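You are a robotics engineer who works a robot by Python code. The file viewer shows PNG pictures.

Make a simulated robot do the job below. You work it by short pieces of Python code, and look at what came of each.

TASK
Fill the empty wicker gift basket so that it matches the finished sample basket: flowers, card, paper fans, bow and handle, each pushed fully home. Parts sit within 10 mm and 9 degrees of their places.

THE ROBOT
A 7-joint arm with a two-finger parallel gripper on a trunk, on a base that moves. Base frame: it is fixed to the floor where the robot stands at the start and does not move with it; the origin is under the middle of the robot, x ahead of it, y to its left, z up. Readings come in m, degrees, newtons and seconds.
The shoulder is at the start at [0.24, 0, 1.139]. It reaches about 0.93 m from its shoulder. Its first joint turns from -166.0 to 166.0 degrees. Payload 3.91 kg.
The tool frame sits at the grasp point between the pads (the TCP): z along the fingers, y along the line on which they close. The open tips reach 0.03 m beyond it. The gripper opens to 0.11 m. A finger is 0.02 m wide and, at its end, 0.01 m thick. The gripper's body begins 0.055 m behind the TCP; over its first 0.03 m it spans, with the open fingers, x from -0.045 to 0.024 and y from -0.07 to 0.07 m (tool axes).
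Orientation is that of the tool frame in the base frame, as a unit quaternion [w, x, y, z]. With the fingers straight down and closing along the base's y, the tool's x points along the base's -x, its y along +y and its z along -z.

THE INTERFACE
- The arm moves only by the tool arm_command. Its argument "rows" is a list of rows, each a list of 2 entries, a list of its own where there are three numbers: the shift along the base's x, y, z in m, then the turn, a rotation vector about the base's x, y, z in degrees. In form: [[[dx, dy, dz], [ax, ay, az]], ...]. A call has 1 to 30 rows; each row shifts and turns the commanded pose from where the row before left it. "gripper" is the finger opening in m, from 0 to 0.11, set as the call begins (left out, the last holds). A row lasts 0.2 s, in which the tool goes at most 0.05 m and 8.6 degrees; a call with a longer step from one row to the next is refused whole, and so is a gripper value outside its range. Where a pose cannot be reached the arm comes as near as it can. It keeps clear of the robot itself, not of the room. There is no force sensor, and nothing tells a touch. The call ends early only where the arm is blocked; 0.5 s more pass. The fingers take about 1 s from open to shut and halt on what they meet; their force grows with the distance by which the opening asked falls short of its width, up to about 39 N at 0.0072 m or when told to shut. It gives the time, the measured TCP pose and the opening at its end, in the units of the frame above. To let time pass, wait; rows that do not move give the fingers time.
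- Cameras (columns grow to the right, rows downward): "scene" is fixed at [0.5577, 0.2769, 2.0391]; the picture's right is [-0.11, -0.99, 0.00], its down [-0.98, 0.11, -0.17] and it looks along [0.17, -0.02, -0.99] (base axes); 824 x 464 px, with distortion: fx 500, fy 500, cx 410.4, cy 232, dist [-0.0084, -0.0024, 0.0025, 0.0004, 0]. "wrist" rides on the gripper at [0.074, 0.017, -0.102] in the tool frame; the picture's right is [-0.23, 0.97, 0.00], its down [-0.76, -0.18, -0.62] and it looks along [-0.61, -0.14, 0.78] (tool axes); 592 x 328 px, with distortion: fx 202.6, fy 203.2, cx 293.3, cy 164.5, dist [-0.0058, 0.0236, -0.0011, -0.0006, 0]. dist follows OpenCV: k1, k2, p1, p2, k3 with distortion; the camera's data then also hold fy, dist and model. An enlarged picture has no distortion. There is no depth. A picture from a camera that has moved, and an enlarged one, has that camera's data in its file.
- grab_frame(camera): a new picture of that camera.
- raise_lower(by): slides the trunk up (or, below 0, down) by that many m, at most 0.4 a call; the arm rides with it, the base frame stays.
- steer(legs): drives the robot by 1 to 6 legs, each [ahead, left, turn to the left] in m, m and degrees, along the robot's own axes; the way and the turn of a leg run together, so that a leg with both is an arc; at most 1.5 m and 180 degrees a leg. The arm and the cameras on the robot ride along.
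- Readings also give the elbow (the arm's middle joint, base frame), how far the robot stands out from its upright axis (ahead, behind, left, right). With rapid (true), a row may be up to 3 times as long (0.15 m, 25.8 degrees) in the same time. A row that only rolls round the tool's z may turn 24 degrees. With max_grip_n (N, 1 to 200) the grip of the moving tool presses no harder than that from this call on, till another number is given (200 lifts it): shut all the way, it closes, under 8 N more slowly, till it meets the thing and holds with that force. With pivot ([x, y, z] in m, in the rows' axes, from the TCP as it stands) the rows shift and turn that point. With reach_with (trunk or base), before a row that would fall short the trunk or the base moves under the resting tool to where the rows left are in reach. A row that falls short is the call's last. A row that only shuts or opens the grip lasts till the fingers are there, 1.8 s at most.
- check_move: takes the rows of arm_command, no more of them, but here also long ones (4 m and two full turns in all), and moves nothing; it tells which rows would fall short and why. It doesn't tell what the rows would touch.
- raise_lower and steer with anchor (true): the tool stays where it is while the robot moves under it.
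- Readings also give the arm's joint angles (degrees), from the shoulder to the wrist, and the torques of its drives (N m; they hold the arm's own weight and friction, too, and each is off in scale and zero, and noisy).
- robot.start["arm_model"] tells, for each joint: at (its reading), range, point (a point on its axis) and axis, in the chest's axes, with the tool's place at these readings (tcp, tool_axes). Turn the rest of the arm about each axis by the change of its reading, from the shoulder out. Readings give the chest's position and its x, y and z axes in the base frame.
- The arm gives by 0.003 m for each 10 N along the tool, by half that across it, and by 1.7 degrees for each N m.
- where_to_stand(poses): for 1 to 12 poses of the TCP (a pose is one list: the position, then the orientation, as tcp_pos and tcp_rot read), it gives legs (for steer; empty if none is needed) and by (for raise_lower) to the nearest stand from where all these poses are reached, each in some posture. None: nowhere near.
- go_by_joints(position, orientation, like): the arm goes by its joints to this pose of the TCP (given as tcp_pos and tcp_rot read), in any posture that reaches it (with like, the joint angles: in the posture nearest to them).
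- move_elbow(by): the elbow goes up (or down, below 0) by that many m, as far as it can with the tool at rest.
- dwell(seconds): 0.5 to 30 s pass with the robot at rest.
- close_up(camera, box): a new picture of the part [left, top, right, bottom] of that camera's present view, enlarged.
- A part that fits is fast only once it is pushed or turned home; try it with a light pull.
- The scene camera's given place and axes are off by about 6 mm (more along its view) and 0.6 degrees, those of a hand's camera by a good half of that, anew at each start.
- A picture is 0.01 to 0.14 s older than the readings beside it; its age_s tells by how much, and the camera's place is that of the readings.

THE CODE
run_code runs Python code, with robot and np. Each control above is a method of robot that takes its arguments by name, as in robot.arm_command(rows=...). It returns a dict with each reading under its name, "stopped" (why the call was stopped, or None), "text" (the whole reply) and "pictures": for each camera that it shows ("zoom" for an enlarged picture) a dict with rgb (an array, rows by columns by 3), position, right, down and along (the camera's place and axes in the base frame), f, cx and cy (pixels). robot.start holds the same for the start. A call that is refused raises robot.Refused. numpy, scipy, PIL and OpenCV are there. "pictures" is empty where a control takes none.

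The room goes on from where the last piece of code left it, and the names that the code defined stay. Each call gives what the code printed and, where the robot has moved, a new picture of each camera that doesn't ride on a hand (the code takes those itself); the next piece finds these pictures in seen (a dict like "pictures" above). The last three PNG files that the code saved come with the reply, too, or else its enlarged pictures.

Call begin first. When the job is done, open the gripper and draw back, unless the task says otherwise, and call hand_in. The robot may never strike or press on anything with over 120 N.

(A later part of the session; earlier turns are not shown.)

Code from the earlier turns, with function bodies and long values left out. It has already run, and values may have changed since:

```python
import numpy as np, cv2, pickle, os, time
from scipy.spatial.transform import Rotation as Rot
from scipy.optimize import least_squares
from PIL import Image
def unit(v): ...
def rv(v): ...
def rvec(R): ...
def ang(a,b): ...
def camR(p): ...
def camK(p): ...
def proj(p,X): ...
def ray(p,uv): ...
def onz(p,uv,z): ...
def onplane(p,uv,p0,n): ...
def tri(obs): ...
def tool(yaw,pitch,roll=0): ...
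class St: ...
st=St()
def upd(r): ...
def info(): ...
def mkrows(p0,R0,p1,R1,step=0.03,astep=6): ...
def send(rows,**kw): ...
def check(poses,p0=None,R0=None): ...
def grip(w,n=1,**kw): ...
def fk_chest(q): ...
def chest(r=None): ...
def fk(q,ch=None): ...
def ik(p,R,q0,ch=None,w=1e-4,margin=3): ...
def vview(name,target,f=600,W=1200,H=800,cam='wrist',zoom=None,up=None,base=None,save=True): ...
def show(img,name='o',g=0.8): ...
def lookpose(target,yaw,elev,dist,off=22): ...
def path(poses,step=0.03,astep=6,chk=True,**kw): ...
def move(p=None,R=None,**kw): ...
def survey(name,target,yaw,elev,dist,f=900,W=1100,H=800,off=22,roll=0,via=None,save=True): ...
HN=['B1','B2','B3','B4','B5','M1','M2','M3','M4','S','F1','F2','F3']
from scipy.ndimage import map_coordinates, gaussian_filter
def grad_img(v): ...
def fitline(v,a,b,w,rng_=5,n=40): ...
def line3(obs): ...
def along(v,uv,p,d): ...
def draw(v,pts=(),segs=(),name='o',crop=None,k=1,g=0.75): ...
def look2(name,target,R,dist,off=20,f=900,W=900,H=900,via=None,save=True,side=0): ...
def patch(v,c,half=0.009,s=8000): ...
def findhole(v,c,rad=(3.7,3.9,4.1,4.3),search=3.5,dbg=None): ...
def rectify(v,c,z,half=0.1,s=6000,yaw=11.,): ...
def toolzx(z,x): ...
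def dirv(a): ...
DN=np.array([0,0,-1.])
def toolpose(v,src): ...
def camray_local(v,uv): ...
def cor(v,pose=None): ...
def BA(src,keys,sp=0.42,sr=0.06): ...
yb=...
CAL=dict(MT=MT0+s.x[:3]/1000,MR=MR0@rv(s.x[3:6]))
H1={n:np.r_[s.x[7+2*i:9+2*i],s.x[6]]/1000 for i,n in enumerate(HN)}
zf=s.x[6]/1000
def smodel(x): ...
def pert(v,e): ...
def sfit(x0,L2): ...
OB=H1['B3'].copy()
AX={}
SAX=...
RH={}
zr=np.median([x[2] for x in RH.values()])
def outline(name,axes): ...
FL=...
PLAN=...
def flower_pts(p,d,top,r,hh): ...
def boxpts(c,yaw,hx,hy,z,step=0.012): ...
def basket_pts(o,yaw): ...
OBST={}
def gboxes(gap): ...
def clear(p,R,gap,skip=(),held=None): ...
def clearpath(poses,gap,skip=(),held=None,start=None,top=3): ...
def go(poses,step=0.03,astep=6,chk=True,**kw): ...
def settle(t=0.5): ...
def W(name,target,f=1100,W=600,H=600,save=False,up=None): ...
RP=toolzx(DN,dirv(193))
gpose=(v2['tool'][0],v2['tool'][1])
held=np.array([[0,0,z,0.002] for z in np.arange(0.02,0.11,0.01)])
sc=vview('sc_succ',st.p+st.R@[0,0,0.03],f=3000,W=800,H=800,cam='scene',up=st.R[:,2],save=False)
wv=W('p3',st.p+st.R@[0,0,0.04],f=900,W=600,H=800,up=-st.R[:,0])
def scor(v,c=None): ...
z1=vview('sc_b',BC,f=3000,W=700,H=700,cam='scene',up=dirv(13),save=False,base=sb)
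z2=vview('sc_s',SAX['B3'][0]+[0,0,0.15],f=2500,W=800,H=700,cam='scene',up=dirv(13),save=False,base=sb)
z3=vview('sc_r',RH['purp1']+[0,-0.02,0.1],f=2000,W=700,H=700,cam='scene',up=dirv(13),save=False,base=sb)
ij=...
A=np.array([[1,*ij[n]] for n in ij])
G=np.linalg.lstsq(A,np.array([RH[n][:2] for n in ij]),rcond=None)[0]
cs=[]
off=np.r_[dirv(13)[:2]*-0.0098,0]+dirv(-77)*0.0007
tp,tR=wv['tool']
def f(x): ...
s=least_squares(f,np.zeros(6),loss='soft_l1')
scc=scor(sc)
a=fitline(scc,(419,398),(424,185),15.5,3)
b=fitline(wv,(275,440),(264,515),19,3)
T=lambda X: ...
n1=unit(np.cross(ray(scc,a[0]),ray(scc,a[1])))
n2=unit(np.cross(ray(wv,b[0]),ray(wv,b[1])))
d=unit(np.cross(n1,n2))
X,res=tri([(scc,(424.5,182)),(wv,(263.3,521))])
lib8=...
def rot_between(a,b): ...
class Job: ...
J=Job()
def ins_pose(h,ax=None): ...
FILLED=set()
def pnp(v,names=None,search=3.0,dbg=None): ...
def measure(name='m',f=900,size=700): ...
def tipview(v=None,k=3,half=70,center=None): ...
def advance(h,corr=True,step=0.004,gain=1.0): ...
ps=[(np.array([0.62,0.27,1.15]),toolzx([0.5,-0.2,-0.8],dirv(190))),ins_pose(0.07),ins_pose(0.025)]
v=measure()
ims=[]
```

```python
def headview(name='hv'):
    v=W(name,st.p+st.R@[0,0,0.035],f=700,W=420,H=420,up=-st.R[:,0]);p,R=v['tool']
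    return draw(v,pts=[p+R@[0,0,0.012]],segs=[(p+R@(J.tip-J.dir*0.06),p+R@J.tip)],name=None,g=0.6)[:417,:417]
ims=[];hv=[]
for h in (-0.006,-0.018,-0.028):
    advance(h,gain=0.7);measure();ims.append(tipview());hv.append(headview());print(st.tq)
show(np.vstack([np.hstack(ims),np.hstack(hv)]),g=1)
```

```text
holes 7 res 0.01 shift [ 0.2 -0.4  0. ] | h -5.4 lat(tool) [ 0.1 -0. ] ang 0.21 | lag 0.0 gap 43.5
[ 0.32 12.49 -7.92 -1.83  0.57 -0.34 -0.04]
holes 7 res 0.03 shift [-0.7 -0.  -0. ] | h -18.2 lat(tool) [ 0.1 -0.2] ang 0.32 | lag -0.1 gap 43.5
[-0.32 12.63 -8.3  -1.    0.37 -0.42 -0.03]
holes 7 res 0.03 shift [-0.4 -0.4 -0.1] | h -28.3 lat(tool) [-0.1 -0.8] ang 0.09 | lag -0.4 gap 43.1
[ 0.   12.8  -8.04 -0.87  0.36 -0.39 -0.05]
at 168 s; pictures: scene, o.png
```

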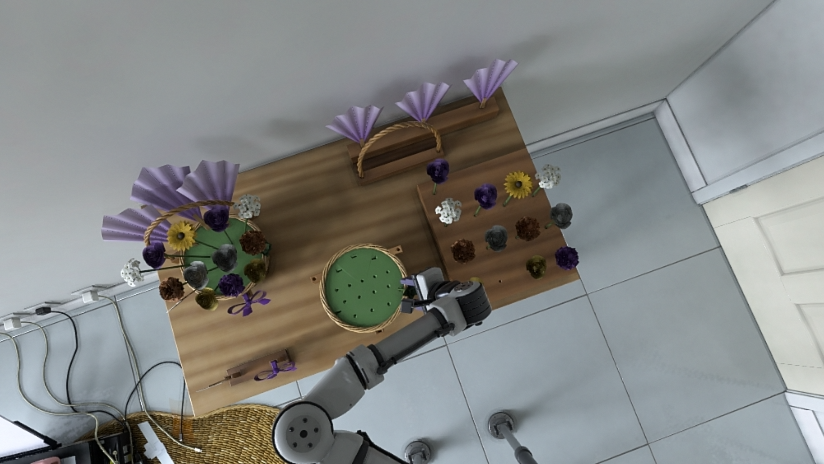

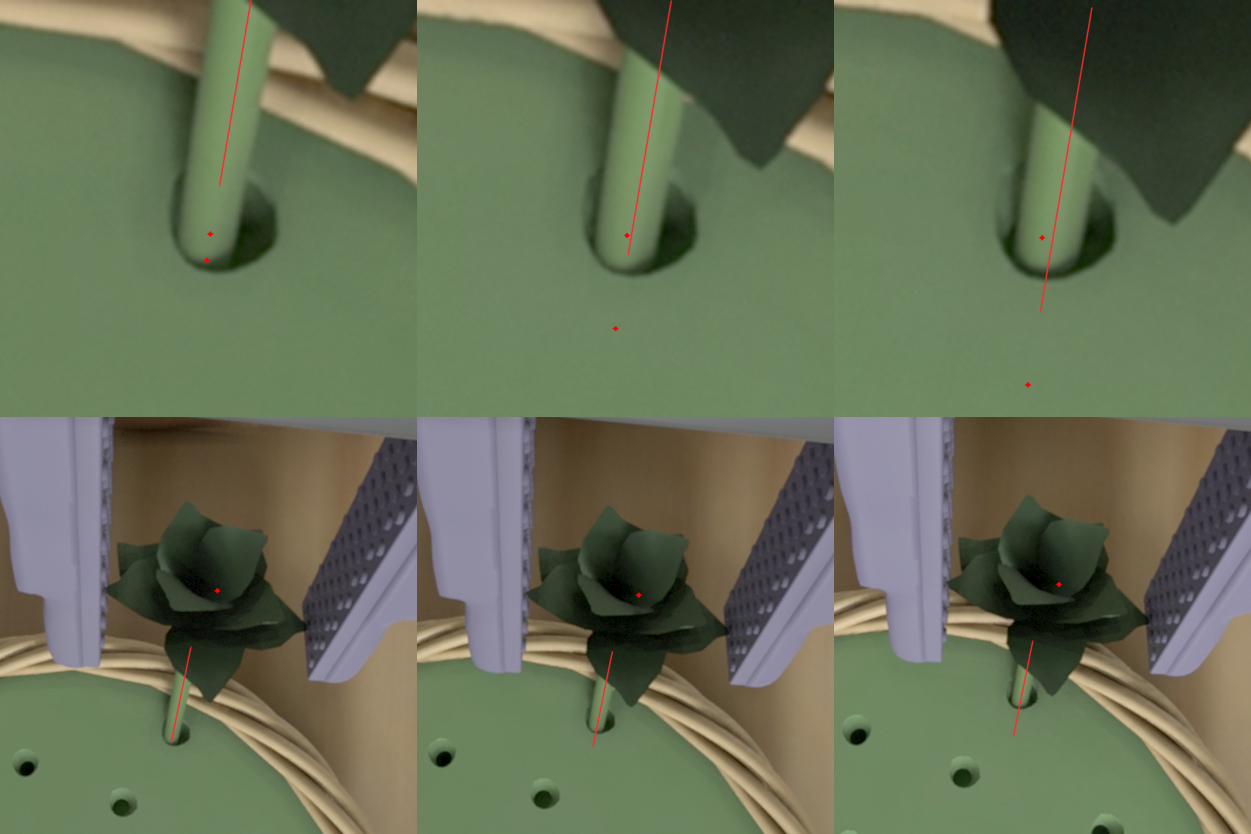

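```python
def fixv(box=(205,45,365,175)):
    return robot.close_up(camera='wrist',box=list(box))['pictures']['zoom']['rgb'][::-1,::-1]
def push(dh,step=0.002):
    go([(st.cp-J.ax[1]*dh,st.cR)],step=step,chk=False);settle()
ims=[fixv()]
for k in range(3):
    push(0.004 if k==0 else 0.003);measure();ims.append(fixv());print(st.tq)
show(np.vstack([np.hstack(ims[:2]),np.hstack(ims[2:])]),g=0.7)
```

```text
holes 7 res 0.07 shift [ 0.1 -0.3  0.1] | h -32.1 lat(tool) [ 0.  -0.3] ang 0.10 | lag -0.2 gap 43.1
[ 0.24 12.63 -7.61 -1.05  0.43 -0.42 -0.09]
holes 7 res 0.04 shift [-0.1 -0.6  0.5] | h -32.8 lat(tool) [-0.4 -0.6] ang 0.10 | lag 2.1 gap 43.1
[-1.24 12.3  -6.21 -1.54  0.25 -0.28 -0.02]
OFF by [-0.2 -0.2  4.8] [-0.04 -0.03 -0.17]
holes 7 res 0.03 shift [-0.7 -0.5 -0.1] | h -32.9 lat(tool) [-0.6 -0.5] ang 0.06 | lag 4.9 gap 43.1
[-1.87 11.45 -4.16 -2.98  0.59 -0.35 -0.09]
at 171 s; pictures: scene, o.png
```

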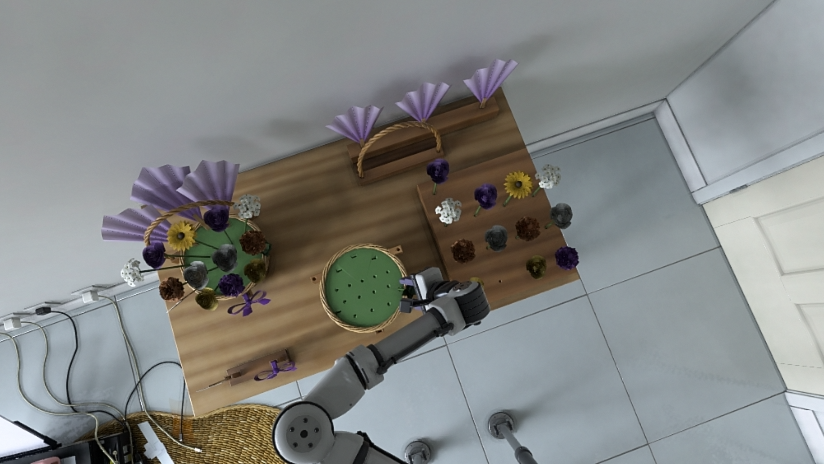

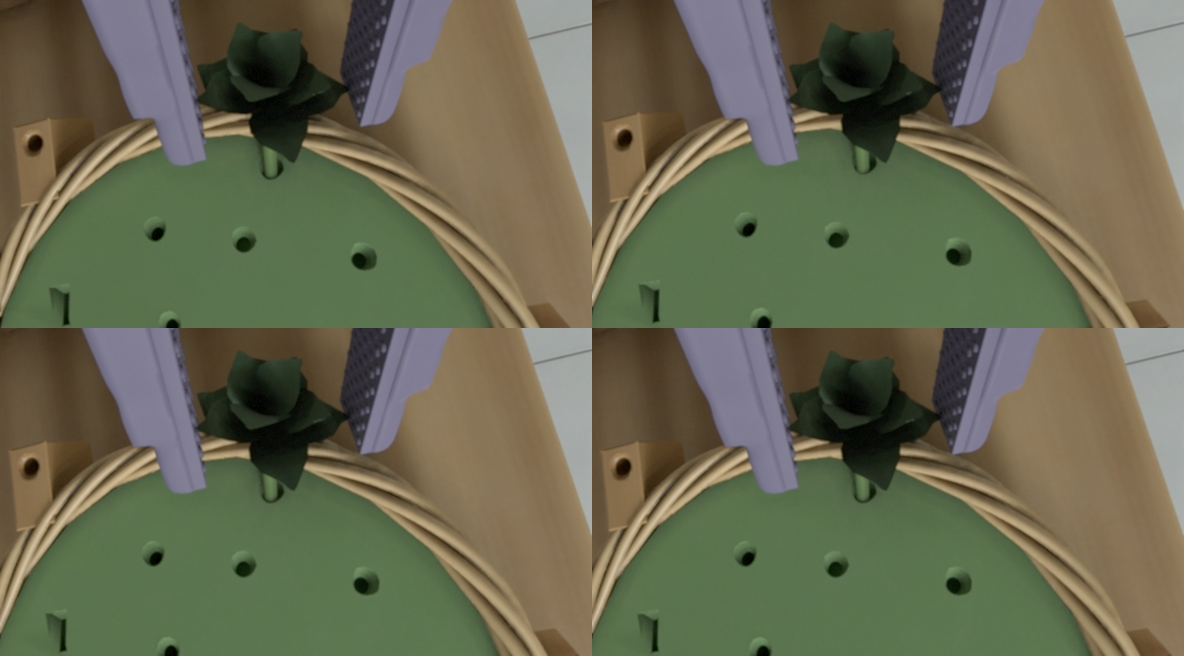

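```python
for dh in (-0.005,-0.0015,-0.0015):
    push(dh);measure();print(st.tq)
show(np.hstack([ims[-1],fixv()]),g=0.7)
```

```text
holes 7 res 0.02 shift [-0.7 -0.6 -0.1] | h -32.9 lat(tool) [ 0.3 -0.6] ang 0.14 | lag 0.0 gap 43.1
[ 0.08 13.33 -7.84 -0.6   0.49 -0.38 -0.04]
holes 7 res 0.03 shift [-0.6 -1.2 -0.6] | h -31.2 lat(tool) [-0.1 -0.5] ang 0.13 | lag 0.2 gap 43.1
[-0.04 12.75 -7.94 -1.16  0.41 -0.41 -0.07]
holes 7 res 0.06 shift [-1.3  0.6  0.2] | h -30.8 lat(tool) [-0.6 -0.7] ang 0.07 | lag -0.9 gap 43.1
[ 0.12 12.53 -8.22 -0.75  0.29 -0.16 -0.04]
at 175 s; pictures: scene, o.png
```

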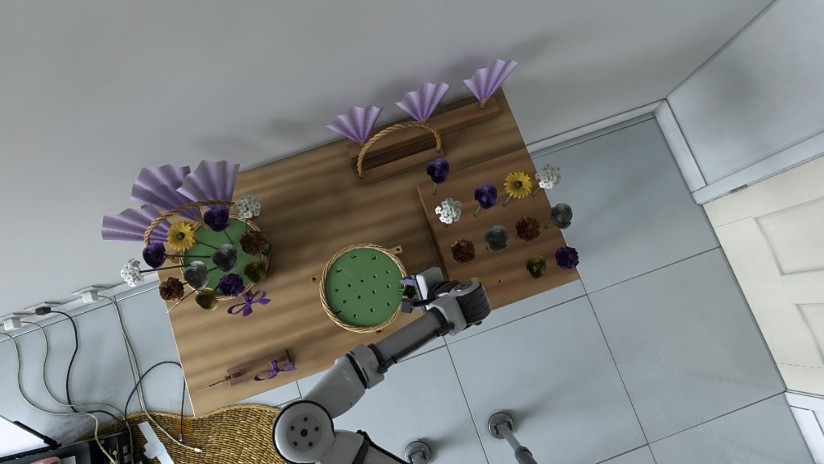

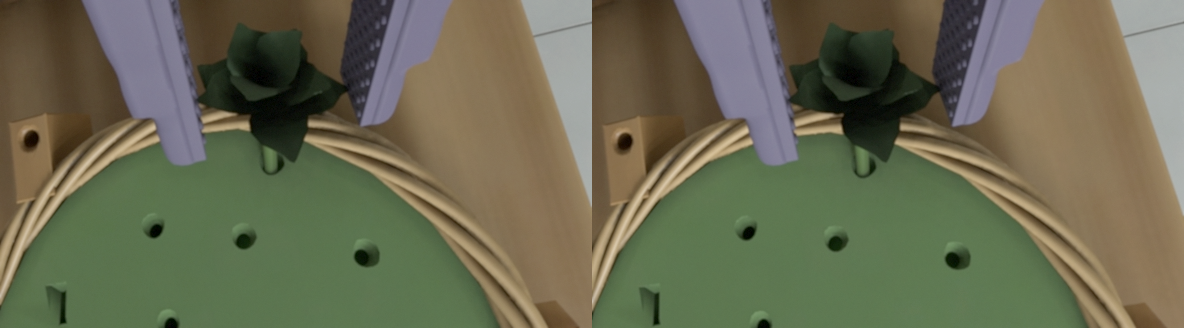

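```python
grip(0.0,max_grip_n=22)
ims=[]
for dh in (0.005,0.003,0.003):
    push(dh);measure();print(st.tq);ims.append(fixv())
for dh in (-0.008,-0.002,-0.002):
    push(dh);measure();print(st.tq)
ims.append(fixv())
show(np.vstack([np.hstack(ims[:2]),np.hstack(ims[2:])]),g=0.7)
```

```text
holes 7 res 0.05 shift [-0.7  0.3 -0. ] | h -32.8 lat(tool) [-0.6 -0.8] ang 0.15 | lag 2.0 gap 43.1
[-0.47 11.97 -6.12 -1.17  0.21 -0.31 -0.02]
OFF by [-0.1 -1.3  4.3] [0.14 0.01 0.19]
holes 7 res 0.03 shift [-0.4 -0.1 -0.1] | h -32.8 lat(tool) [-0.7 -0.7] ang 0.34 | lag 5.1 gap 43.1
[-1.65 11.1  -4.09 -1.63  0.09 -0.19 -0.04]
OFF by [-0.6 -2.8  6.8] [ 0.21 -0.1  -0.07]
holes 7 res 0.05 shift [-0.7 -0.   0. ] | h -32.8 lat(tool) [-0.8 -0.7] ang 0.28 | lag 8.1 gap 43.1
[-2.87 10.5  -2.76 -3.09  0.36 -0.23  0.02]
holes 7 res 0.04 shift [-0.5  0.3 -0. ] | h -32.6 lat(tool) [-0.5  0. ] ang 0.22 | lag 0.3 gap 43.1
[ 0.1  12.63 -7.35 -1.15  0.67 -0.47 -0.12]
holes 7 res 0.03 shift [-1.   0.5  0.3] | h -31.5 lat(tool) [-0.4  0. ] ang 0.21 | lag -0.6 gap 43.1
[-0.22 13.58 -8.33 -1.38  0.73 -0.63 -0.07]
holes 7 res 0.04 shift [-0.6  0.2  0.2] | h -29.2 lat(tool) [ 0.3 -0.3] ang 0.16 | lag -0.4 gap 43.1
[ 0.   13.12 -7.77 -0.74  0.39 -0.46 -0.05]
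at 182 s; pictures: scene, o.png
```

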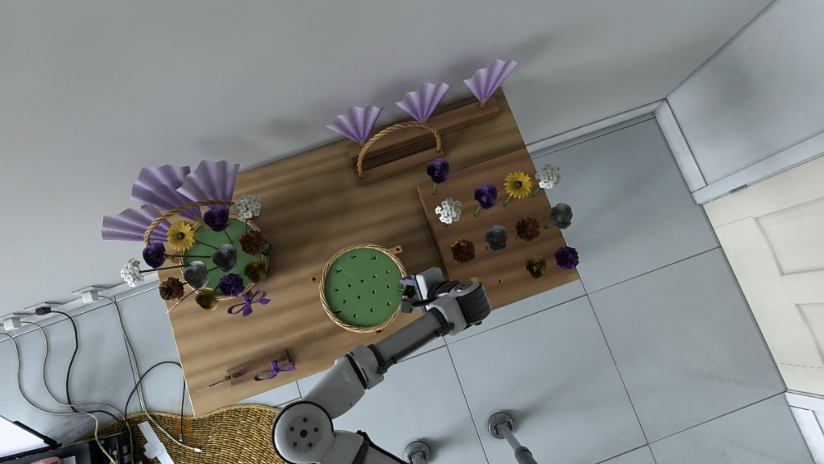

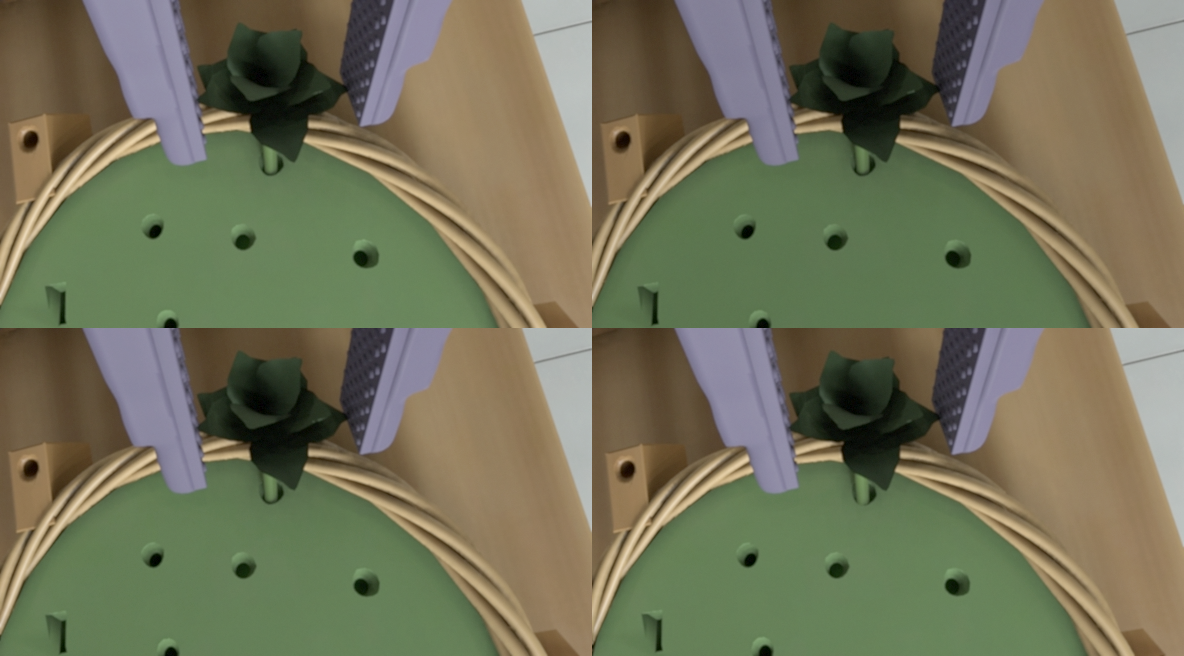

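```python
push(0.0065);measure();push(-0.002)
grip(0.056);settle();a=fixv()
go([(st.cp+J.ax[1]*0.06,st.cR)],step=0.012);settle();b=fixv();info()
FILLED.add('S');OBST['p_S']=flower_pts(*AX['S'],FL['succ']['top']+0.0145,FL['succ']['r'],FL['succ']['hh'])
show(np.hstack([a,b]),g=0.7)
```

```text
OFF by [1.2 0.2 4.1] [ 0.01 -0.01  0.1 ]
holes 7 res 0.03 shift [-0.7 -0.2 -0.5] | h -32.7 lat(tool) [-0.4 -0.2] ang 0.09 | lag 2.6 gap 43.1
t 187.9 tcp [0.6167 0.236  0.9721] z [ 0.1969  0.4823 -0.8536] x [-0.3337  0.8516  0.4042] gap 0.0562 
 q [ -47.5  104.6   95.6  130.6  -76.7 -100.     2.7] elbow [0.4233, 0.4562, 1.227] base [-0.0242, 0.1239, 11.8] chest z 1.1393
at 188 s; pictures: scene, o.png
```

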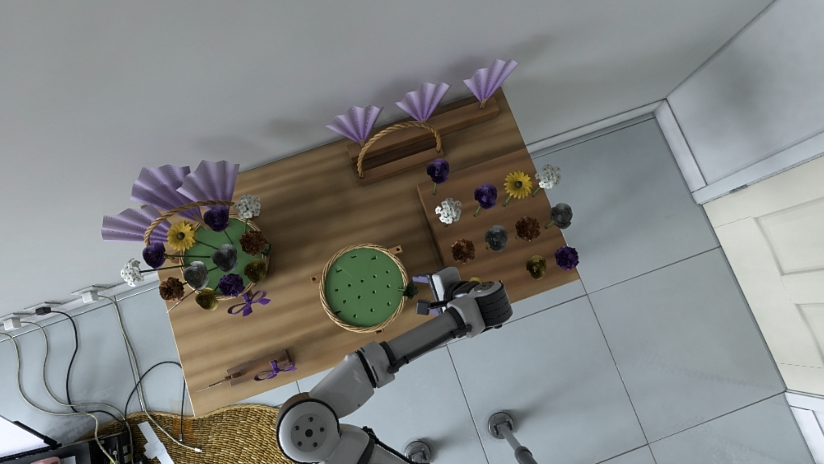

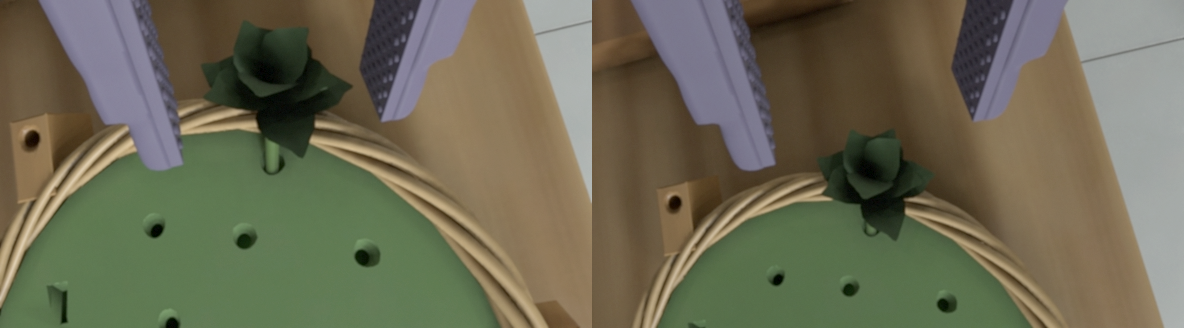

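```python
lib9=r'''
def gridview(v,c,R,half=0.05,s=6000,name=None,tick=10):
    """picture rectified on the plane through c normal to tool z; right = -tool y, up = -tool x"""
    n=int(2*half*s);g=(np.arange(n)-(n-1)/2)/s
    P=c-g[None,:,None]*R[:,1]+g[:,None,None]*R[:,0]
    uv=proj(v,P.reshape(-1,3)).reshape(n,n,2).astype('f4');im=cv2.remap(v['rgb'],uv[...,0],uv[...,1],cv2.INTER_CUBIC)
    im=(255*(im/255.)**.65).astype('u1');o=im.copy()
    for i in range(-int(half*1000)//tick*tick,int(half*1000)+1,tick):
        x=int(round((n-1)/2+i*s/1000));col=(255,0,0) if i==0 else (0,200,255)
        cv2.line(o,(x,0),(x,n),col,1);cv2.line(o,(0,x),(n,x),col,1)
    im=cv2.addWeighted(im,.6,o,.4,0)
    for i in range(-40,41,20): cv2.putText(im,str(i),(int((n-1)/2+i*s/1000)+2,12),0,.4,(255,255,0))
    if name: Image.fromarray(im).save(name+'.png')
    return im
def hover(n,R,gap,wide,via=(),dz=0.05):
    J.name=n;J.R=R;J.gap=gap;J.wide=wide
    c=RH[n]+[0,0,FL[n]['top']-wide]
    ps=list(via)+[(c+[0,0,dz+0.05],R),(c+[0,0,dz],R)]
    cl=clearpath(ps,max(gap,st.gap));print('path',cl,'grasp',clearpath([(c+[0,0,0.012],R)],gap,skip=[n],start=ps[-1]))
    assert cl[0][0]>2
    go(ps,gripper=gap,max_grip_n=200);settle()
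    v=W('hv',c,f=1000,W=700,H=700,up=-R[:,0]);J.c=c;J.hv=v
    J.off=v['tool'][0]-st.cp;print('offset',J.off*1000,'q',st.q,'elbow',st.r['elbow'])
    return gridview(v,c,R,name='o')
'''
open('lib9.py','w').write(lib9);exec(lib9)
_=hover('olive2',RP,0.068,0.014,via=[(st.cp+[0,0,0.08],st.cR),(np.array([0.60,0.12,1.06]),toolzx(DN,dirv(160)))])
```

```text
path [(16.0, 'pcarn', 'tipB', 3), (17.5, 'olive2', 'tipB', 3), (43.1, 'p_S', 'tipB', 0)] grasp [(2.6, 'pcarn', 'tipB', 0), (15.0, 'brown2', 'box', 0), (33.5, 'grey2', 'body', 0)]
OFF by [ 2.3  3.2 -1. ] [-0.01  0.11  0.1 ]
offset [ 3.3037  3.4164 -0.2245] q [-19.4 100.9  95.4 108.6 -98.7 -81.4 -89.3] elbow [0.5318, 0.3259, 1.2015]
at 193 s; pictures: scene, o.png
```

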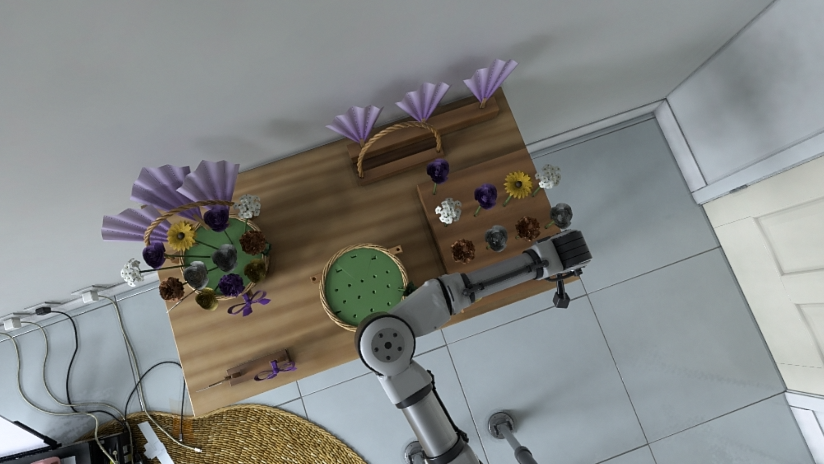

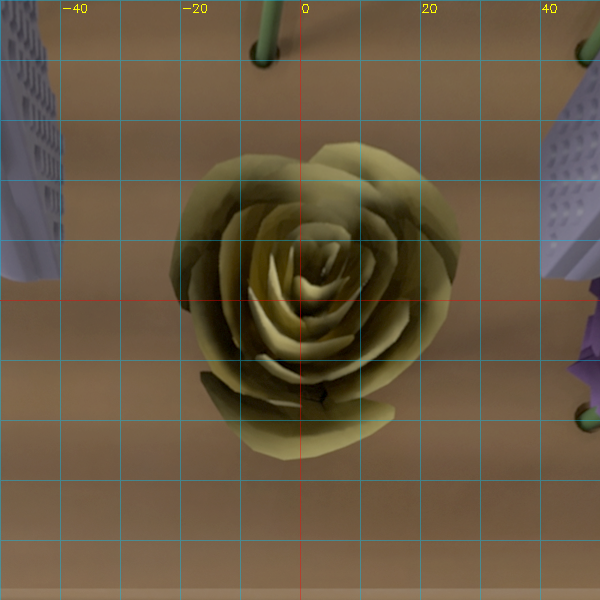

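```python
lib10=r'''
def resync(v=None):
    p=st.p if v is None else v['tool'][0]
    st.cp=np.array(p).copy()
def pose_now():
    b=robot.grab_frame(camera='wrist')['pictures']['wrist'];v=dict(position=b['position'],camR=camR(b),tcp=(st.p,st.R));return toolpose(v,'avg')
def pick(right,back=0.0,zin=0.012,force=15,lift=0.075):
    """right/back: head centre offset in mm in the grid picture (right = -tool y, back = -tool x)"""
    R=J.R;st.cp=J.hv['tool'][0].copy()
    tg=J.c-R[:,1]*right/1000-R[:,0]*back/1000+[0,0,zin]
    go([(tg+[0,0,0.012],R)],step=0.012,chk=False);settle();st.cp=pose_now()[0]
    go([(tg,R)],step=0.006,chk=False);settle();e=pose_now()[0]-tg;print('at grasp err',e*1000)
    a=fixv();grip(0.0,max_grip_n=5);settle(0.8);g0=st.gap;grip(0.0,max_grip_n=force);settle()
    J.gp=pose_now();print('gap',g0,st.gap,'moved',(J.gp[0]-tg-e)*1000);b=fixv()
    J.held_gap=st.gap
    n=J.name;J.L=J.gp[0][2]-(zr-0.05+0.0022)
    J.x0=(J.gp[1].T@(RH[n]+[0,0,FL[n]['top']]+getattr(J,'lean',np.zeros(3))-J.gp[0]))[0]
    go([(tg+[0,0,0.055],R)],step=0.006,chk=False);go([(tg+[0,0,lift],R)],step=0.012,chk=False);settle();print('gap',st.gap)
    del OBST[n]
    c=fixv();Image.fromarray((255*(np.vstack([a,b,c])/255.)**.7).astype('u1')).save('pk.png')
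def findtip(guess=None,L=None,search=14):
    L=L or J.L
    tipg=np.array([0,0,L]) if guess is None else guess
    v0=vview('tip',st.p+st.R@(tipg-[0,0,0.02]),f=1200,W=420,H=420,up=-st.R[:,0],save=False)
    v=cor(v0,(np.zeros(3),np.eye(3)))   # tool frame
    I=cv2.GaussianBlur(v['rgb'].astype('f4'),(0,0),1.0)
    Gn=(I[...,1]-0.5*(I[...,0]+I[...,2]))/(I.sum(-1)/3+8)
    S=np.clip((np.minimum(I[...,1]-I[...,0],I[...,1]-I[...,2])/(I[...,1]+8)-0.02)/0.14,0,1)
    w=0.0044*v['f']/np.linalg.norm(tipg-v['position'])
    head=np.array([J.x0,0,0.]);best=(-1,)
    ts=np.linspace(max(0.55,1-0.07/L),0.97,14)
    for dx in np.arange(-search,search+.1,0.7):
        for dy in np.arange(-search*.7,search*.7+.1,0.7):
            t=tipg+np.array([dx,dy,0])/1000;P=head+ts[:,None]*(t-head);uv=proj(v,P)
            d=unit(uv[-1]-uv[0]);nn=np.array([-d[1],d[0]]);e=proj(v,t)
            sm=lambda q:map_coordinates(S,[q[:,1],q[:,0]],order=1,mode='nearest').mean()
            sc=sm(uv)-0.5*(sm(uv+nn*w*.8)+sm(uv-nn*w*.8))+0.5*(sm(e[None]+d*w*0.15)-sm(e[None]+d*w*0.85))
            if sc>best[0]: best=(sc,t,uv[0],e)
    sc,t,a,e=best
    d=unit(e-a);a2,b2,sc2,w2=fitline(v,a,e-d*w*0.3,w*1.05,3);d=unit(b2-a2)
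    s=np.arange(-1.0*w,2.0*w,0.25);q=b2+s[:,None]*d
    Lg=grad_img(v);pr=np.stack([map_coordinates(Lg[...,c],[q[:,1],q[:,0]],order=1,mode='nearest') for c in range(3)],-1)
    chrom=pr[:,1]-pr[:,0];g=-np.gradient(gaussian_filter(chrom,3));end=q[g.argmax()]
    ball=end-d*w/2
    set_inhand(v,a2,ball,L)
    im=draw(v,pts=[ball,end],segs=[(a2,b2)],name='tip',k=2,g=0.6)
    print('score %.2f %.2f width %.1f/%.1f'%(sc,sc2,w2,w))
def set_inhand(v,a,ball,L):
    C=v['position'];r=ray(v,ball);n=unit(np.cross(ray(v,a),r))
    y0=C[1]-(n[0]*(J.x0-C[0])+n[2]*(0-C[2]))/n[1];head=np.array([J.x0,y0,0])
    w=C-head;b=r@w;t=-b+np.sqrt(b*b-w@w+L*L)
    J.tip=C+t*r;J.dir=unit(J.tip-head);J.tv=v
    print('head',(head*1000).round(1),'tip',(J.tip*1000).round(1),'tilt',np.degrees(J.dir[:2]).round(1))
def heldpts(): return np.array([np.r_[J.tip-J.dir*s,0.0022] for s in np.arange(0,J.L-0.03,0.008)]+[[0,0,0.012,FL[J.name]['r']-0.003]])
'''
open('lib10.py','w').write(lib10);exec(lib10)
pick(2.3,2.0);findtip()
```

```text
at grasp err [ 0.7517 -0.5068 -2.3639]
gap 0.0486 0.0483 moved [0.    0.066 0.05 ]
OFF by [-2.1 -2.  -3. ] [-0.11 -0.01  0.1 ]
gap 0.0483
head [2.6 1.8 0. ] tip [  0.2   3.6 120.4] tilt [-1.2  0.8]
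score 1.21 0.83 width 26.9/22.3
at 205 s; pictures: scene, pk.png, tip.png
```

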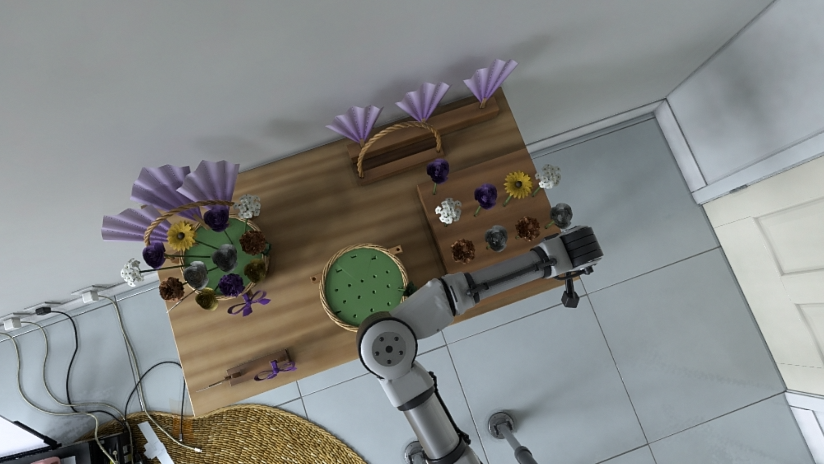

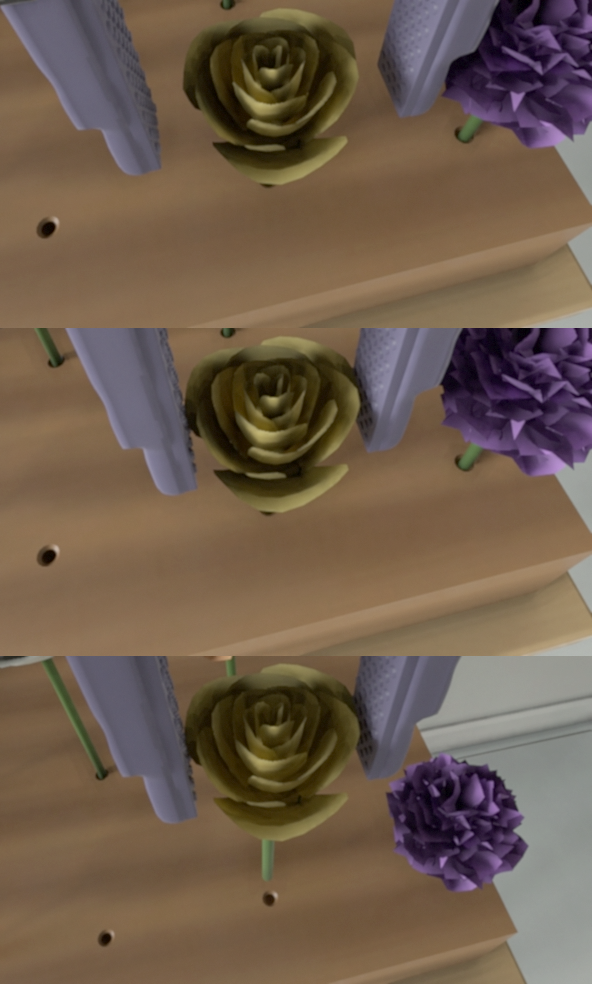

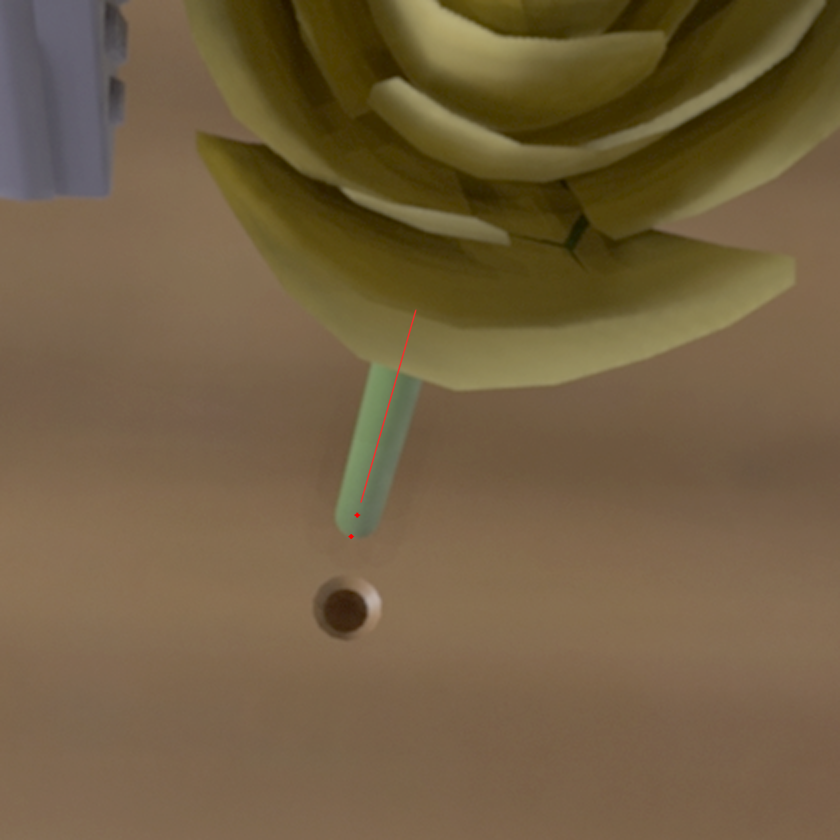

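```python
lib11=r'''
def carry(via,head=103,h0=0.07,minclear=2,gap_open=None):
    J.hole=PLAN[J.name];J.ax=AX[J.hole];J.head=head
    ps=list(via)+[ins_pose(h0),ins_pose(0.025)]
    cl=clearpath(ps,J.held_gap,held=heldpts())
    J.open=gap_open or J.held_gap+0.012
    ci=clearpath([ins_pose(-0.034)],J.open,start=ps[-1],held=heldpts(),skip=['h:basket'])
    print('path',cl,'\ninsert',ci)
    assert cl[0][0]>minclear and ci[0][0]>0.5
    go(ps,astep=5);settle();print('q',st.q,'elbow',st.r['elbow'])
    measure();st.cp=J.m['p'].copy();st.cR=J.m['R'].copy()
    ims=[tipview()]
    for h in (0.013,0.005):
        advance(h,gain=0.85);measure();ims.append(tipview())
    im=np.hstack(ims);f=(255*(fixv()/255.)**.7).astype('u1')
    Image.fromarray(np.vstack([im,np.pad(f,((0,0),(0,im.shape[1]-f.shape[1]),(0,0)))])).save('o.png')
def insert(hs=(-0.006,-0.018,-0.028)):
    ims=[];fx=[]
    for h in hs:
        advance(h,gain=0.7);measure();ims.append(tipview())
        if J.m['h']-h>0.003: print('LAGGING');break
    else:
        fx.append(fixv());push(J.m['h']+0.0328+0.004);measure();fx.append(fixv())
    im=np.hstack(ims)
    if fx:
        f=(255*(np.hstack(fx)/255.)**.7).astype('u1');w=max(f.shape[1],im.shape[1])
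        im=np.vstack([np.pad(a,((0,0),(0,w-a.shape[1]),(0,0))) for a in (im,f)])
    Image.fromarray(im).save('o.png')
def release(back=0.05):
    push(-max(0,(J.m['p']-st.cp)@J.ax[1]-0.001))
    grip(J.open);settle();a=fixv()
    go([(st.cp+J.ax[1]*back,st.cR)],step=0.01,chk=False);settle();b=fixv()
    n=J.name;FILLED.add(J.hole);OBST['p_'+J.hole]=flower_pts(*J.ax,FL[n]['top']+0.0145,FL[n]['r'],FL[n]['hh'])
    show(np.hstack([a,b]),'rel',g=0.7)
'''
open('lib11.py','w').write(lib11);exec(lib11)
carry([(np.array([0.62,-0.01,1.10]),RP),(np.array([0.55,0.2,1.10]),toolzx([0.15,0.05,-1],dirv(140)))])
```

```text
path [(13.3, 'basket', 'held', 3), (30.6, 'p_S', 'held', 3), (34.6, 'rack', 'held', 0)] 
insert [(13.2, 'p_S', 'held', 0), (32.1, 'basket', 'tipB', 0), (111.7, 'olive1', 'box', 0)]
Traceback (most recent call last):
  File "code51", line 38, in <module>
    carry([(np.array([0.62,-0.01,1.10]),RP),(np.array([0.55,0.2,1.10]),toolzx([0.15,0.05,-1],dirv(140)))])
    ~~~~~^^^^^^^^^^^^^^^^^^^^^^^^^^^^^^^^^^^^^^^^^^^^^^^^^^^^^^^^^^^^^^^^^^^^^^^^^^^^^^^^^^^^^^^^^^^^^^^^^
RuntimeError: would fall short: row 3 (row 3: joint 4 at its end (1 is at the shoulder); short by 0.007 m and 3.0 degrees; another posture of the arm reaches the last pose; with reach_with the robot looks for a place from which the rows are in reach)
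at 205 s; pictures: scene
```

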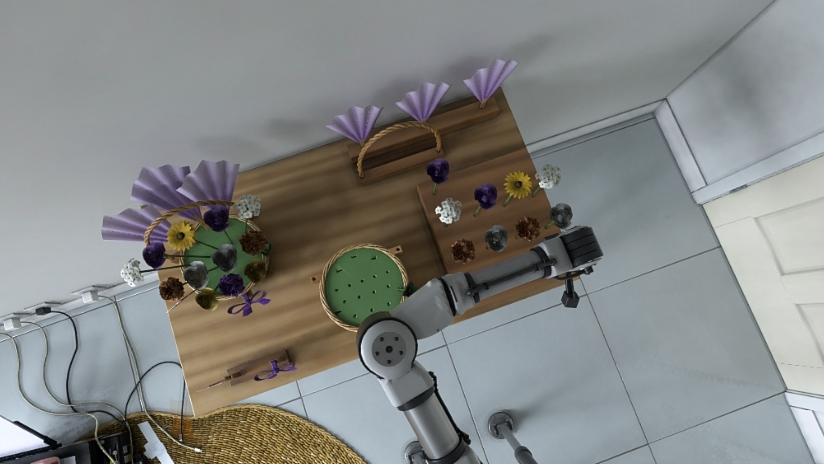

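```python
def steer(legs,**kw):
    upd(robot.steer(legs=legs,**kw));settle(1.0);st.cp,st.cR=pose_now();info()
go([(np.array([0.63,-0.01,1.10]),RP)]);steer([[-0.08,0,0]])
carry([(np.array([0.55,0.2,1.10]),toolzx([0.15,0.05,-1],dirv(140)))])
```

```text
t 208.7 tcp [ 0.5488 -0.0287  1.1009] z [ 0.0002 -0.002  -1.    ] x [-0.9745 -0.2245  0.0002] gap 0.0483 
 q [ -22.   110.8   79.8  106.9 -112.9  -93.1  -88.7] elbow [0.4276, 0.3112, 1.2736] base [-0.1047, 0.1095, 11.6] chest z 1.1387
path [(13.3, 'basket', 'held', 2), (30.6, 'p_S', 'held', 2), (78.2, 'olive1', 'held', 0)] 
insert [(13.2, 'p_S', 'held', 0), (32.1, 'basket', 'tipB', 0), (111.7, 'olive1', 'box', 0)]
q [-62.5 101.4  89.  132.3 -70.4 -90.6  13.9] elbow [0.2594, 0.4823, 1.2097]
holes 8 res 0.03 shift [-0.6  0.1  0.1] | h 24.7 lat(tool) [-0.9 -1.4] ang 0.10 | lag -0.3 gap 48.3
holes 7 res 0.04 shift [-0.4 -0.8 -0.4] | h 12.1 lat(tool) [0.7 1. ] ang 0.09 | lag -0.9 gap 48.3
holes 7 res 0.04 shift [-0.5 -0.2 -0.3] | h 5.3 lat(tool) [-0.7  0.2] ang 0.14 | lag -0.6 gap 48.3
at 217 s; pictures: scene, o.png
```

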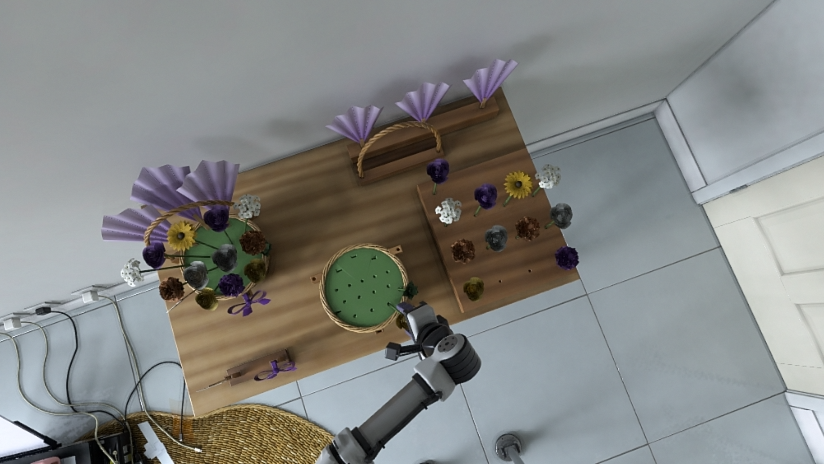

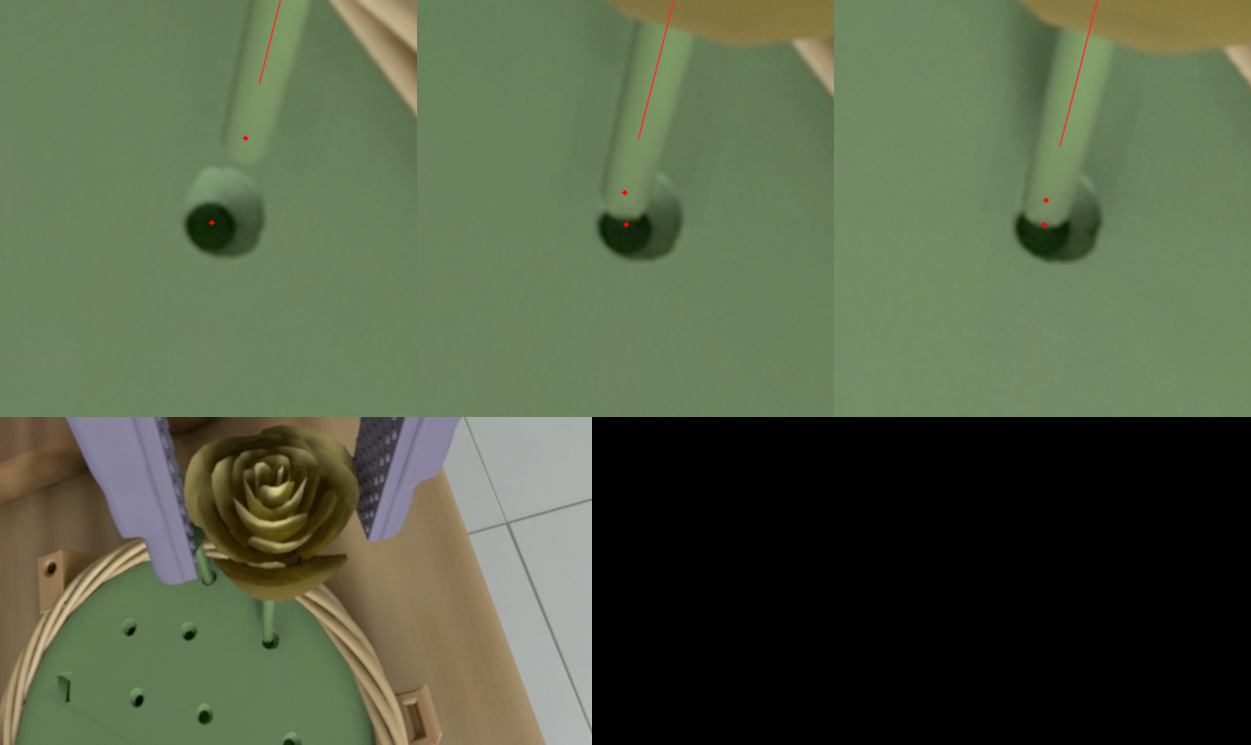

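```python
insert()
```

```text
holes 7 res 0.03 shift [-0.2 -1.  -0.5] | h -5.1 lat(tool) [-0.5  0.2] ang 0.11 | lag 0.4 gap 48.3
holes 7 res 0.04 shift [ 0.   0.4 -0.1] | h -18.1 lat(tool) [-0.1 -0.1] ang 0.06 | lag 0.3 gap 48.3
holes 7 res 0.04 shift [-0.9 -0.6 -0.1] | h -28.6 lat(tool) [0.  0.6] ang 0.05 | lag -0.3 gap 48.3
OFF by [0.3 0.2 4.9] [-0.34 -0.33 -0.28]
holes 7 res 0.04 shift [-1.3 -0.2  0. ] | h -32.6 lat(tool) [-0.2  0.4] ang 0.35 | lag 4.0 gap 48.3
at 223 s; pictures: scene, o.png
```

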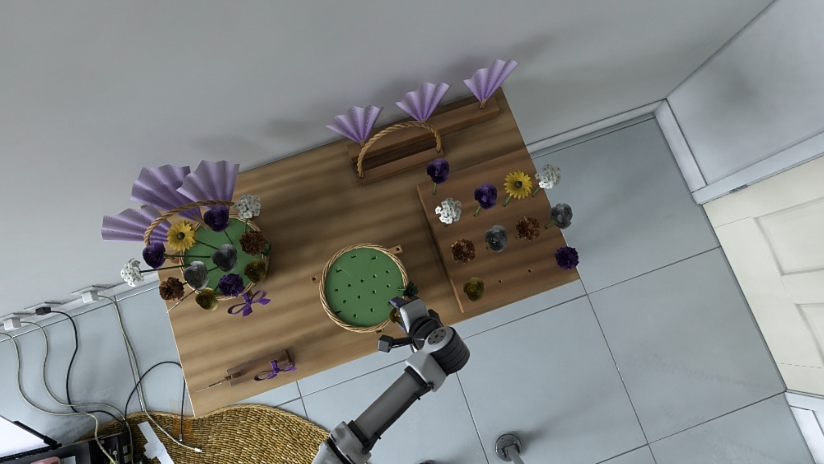

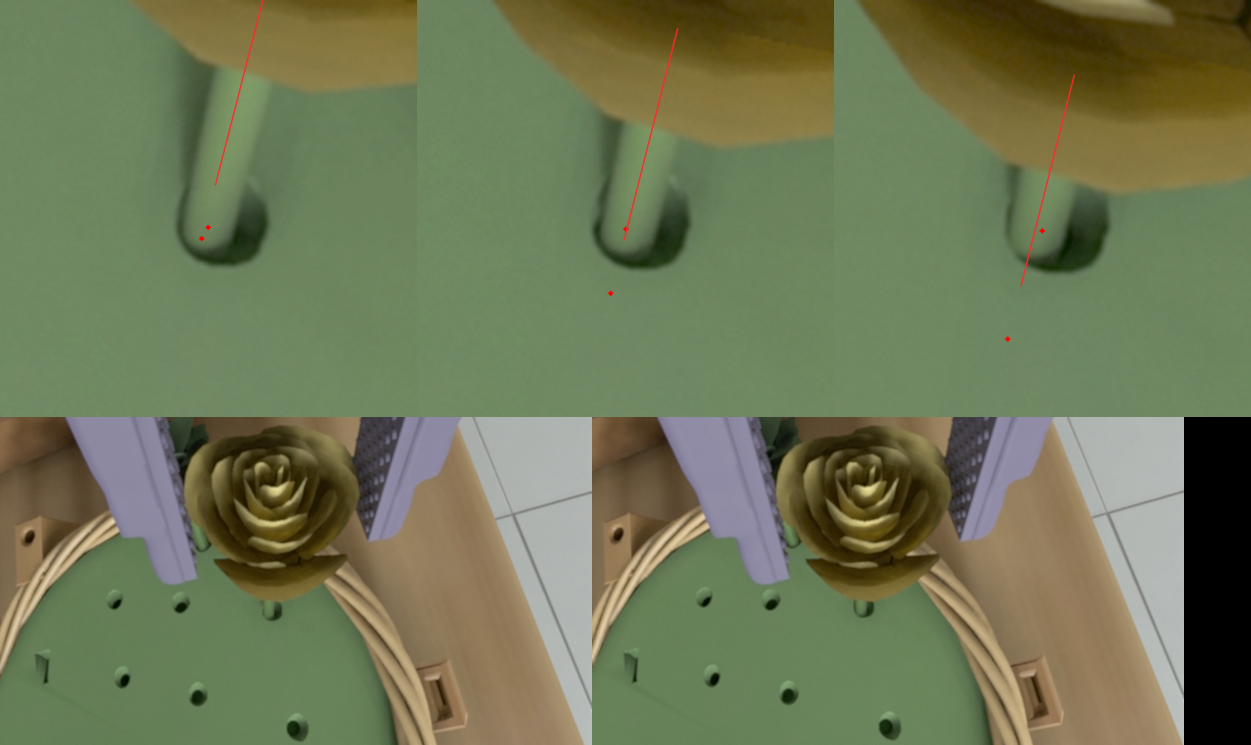

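```python
J.open=0.064;release()
_=hover('pcarn',RP,0.070,0.017,via=[(st.cp+[0,0,0.07],st.cR),(np.array([0.58,0.08,1.07]),toolzx(DN,dirv(160)))])
```

```text
path [(15.2, 'pcarn', 'tipB', 3), (31.3, 'p_F3', 'tipB', 0), (38.6, 'grey2', 'box', 3)] grasp [(10.5, 'grey2', 'box', 0), (35.4, 'brown2', 'body', 0), (42.0, 'rack', 'tipB', 0)]
offset [1.732  1.8015 0.3501] q [ -4.8  96.   95.   82.2 -96.7 -86.  -78.3] elbow [0.4837, 0.2219, 1.1743]
at 234 s; pictures: scene, rel.png, o.png
```

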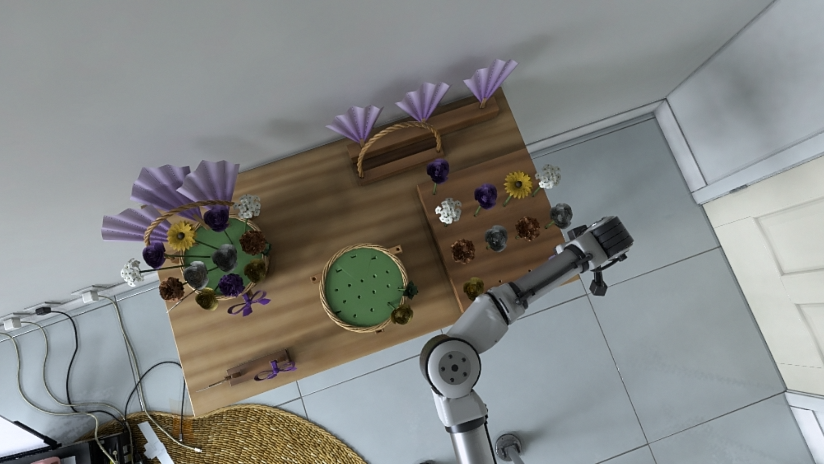

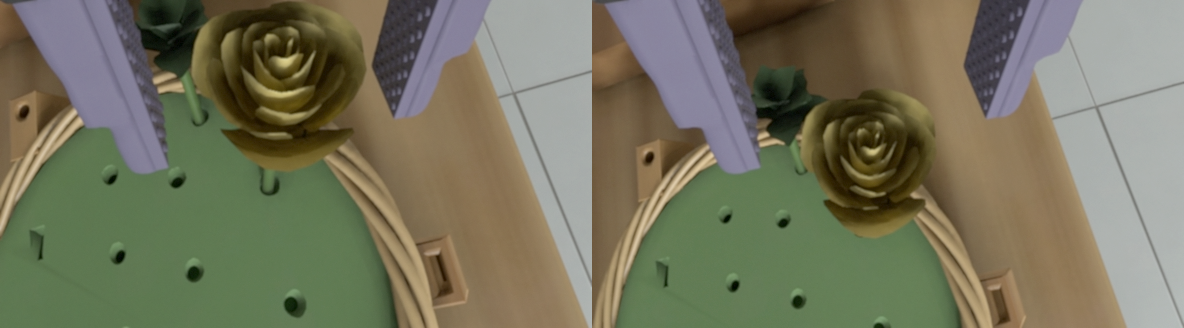

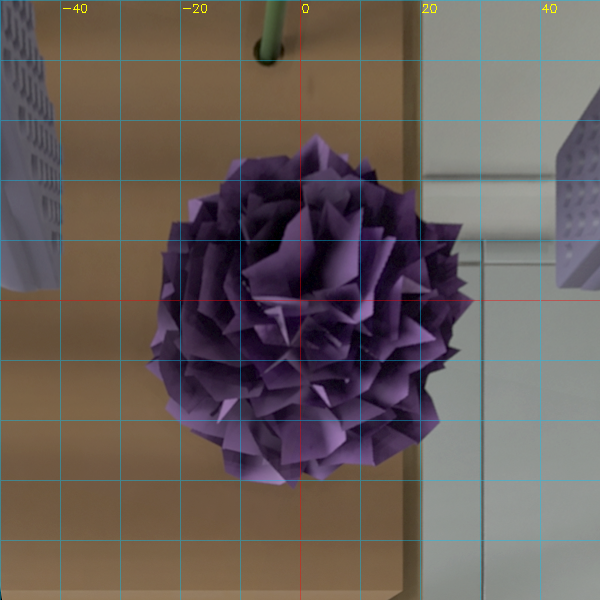

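```python
pick(1.5,-2.0,zin=0.014);findtip()
```

```text
at grasp err [-0.8095 -0.0083  1.4225]
gap 0.055 0.0548 moved [0.     0.0025 0.    ]
gap 0.0548
head [-2.8  0.1  0. ] tip [ -3.6   0.4 123.2] tilt [-0.4  0.1]
score 0.86 0.62 width 23.1/22.0
at 244 s; pictures: scene, pk.png, tip.png
```

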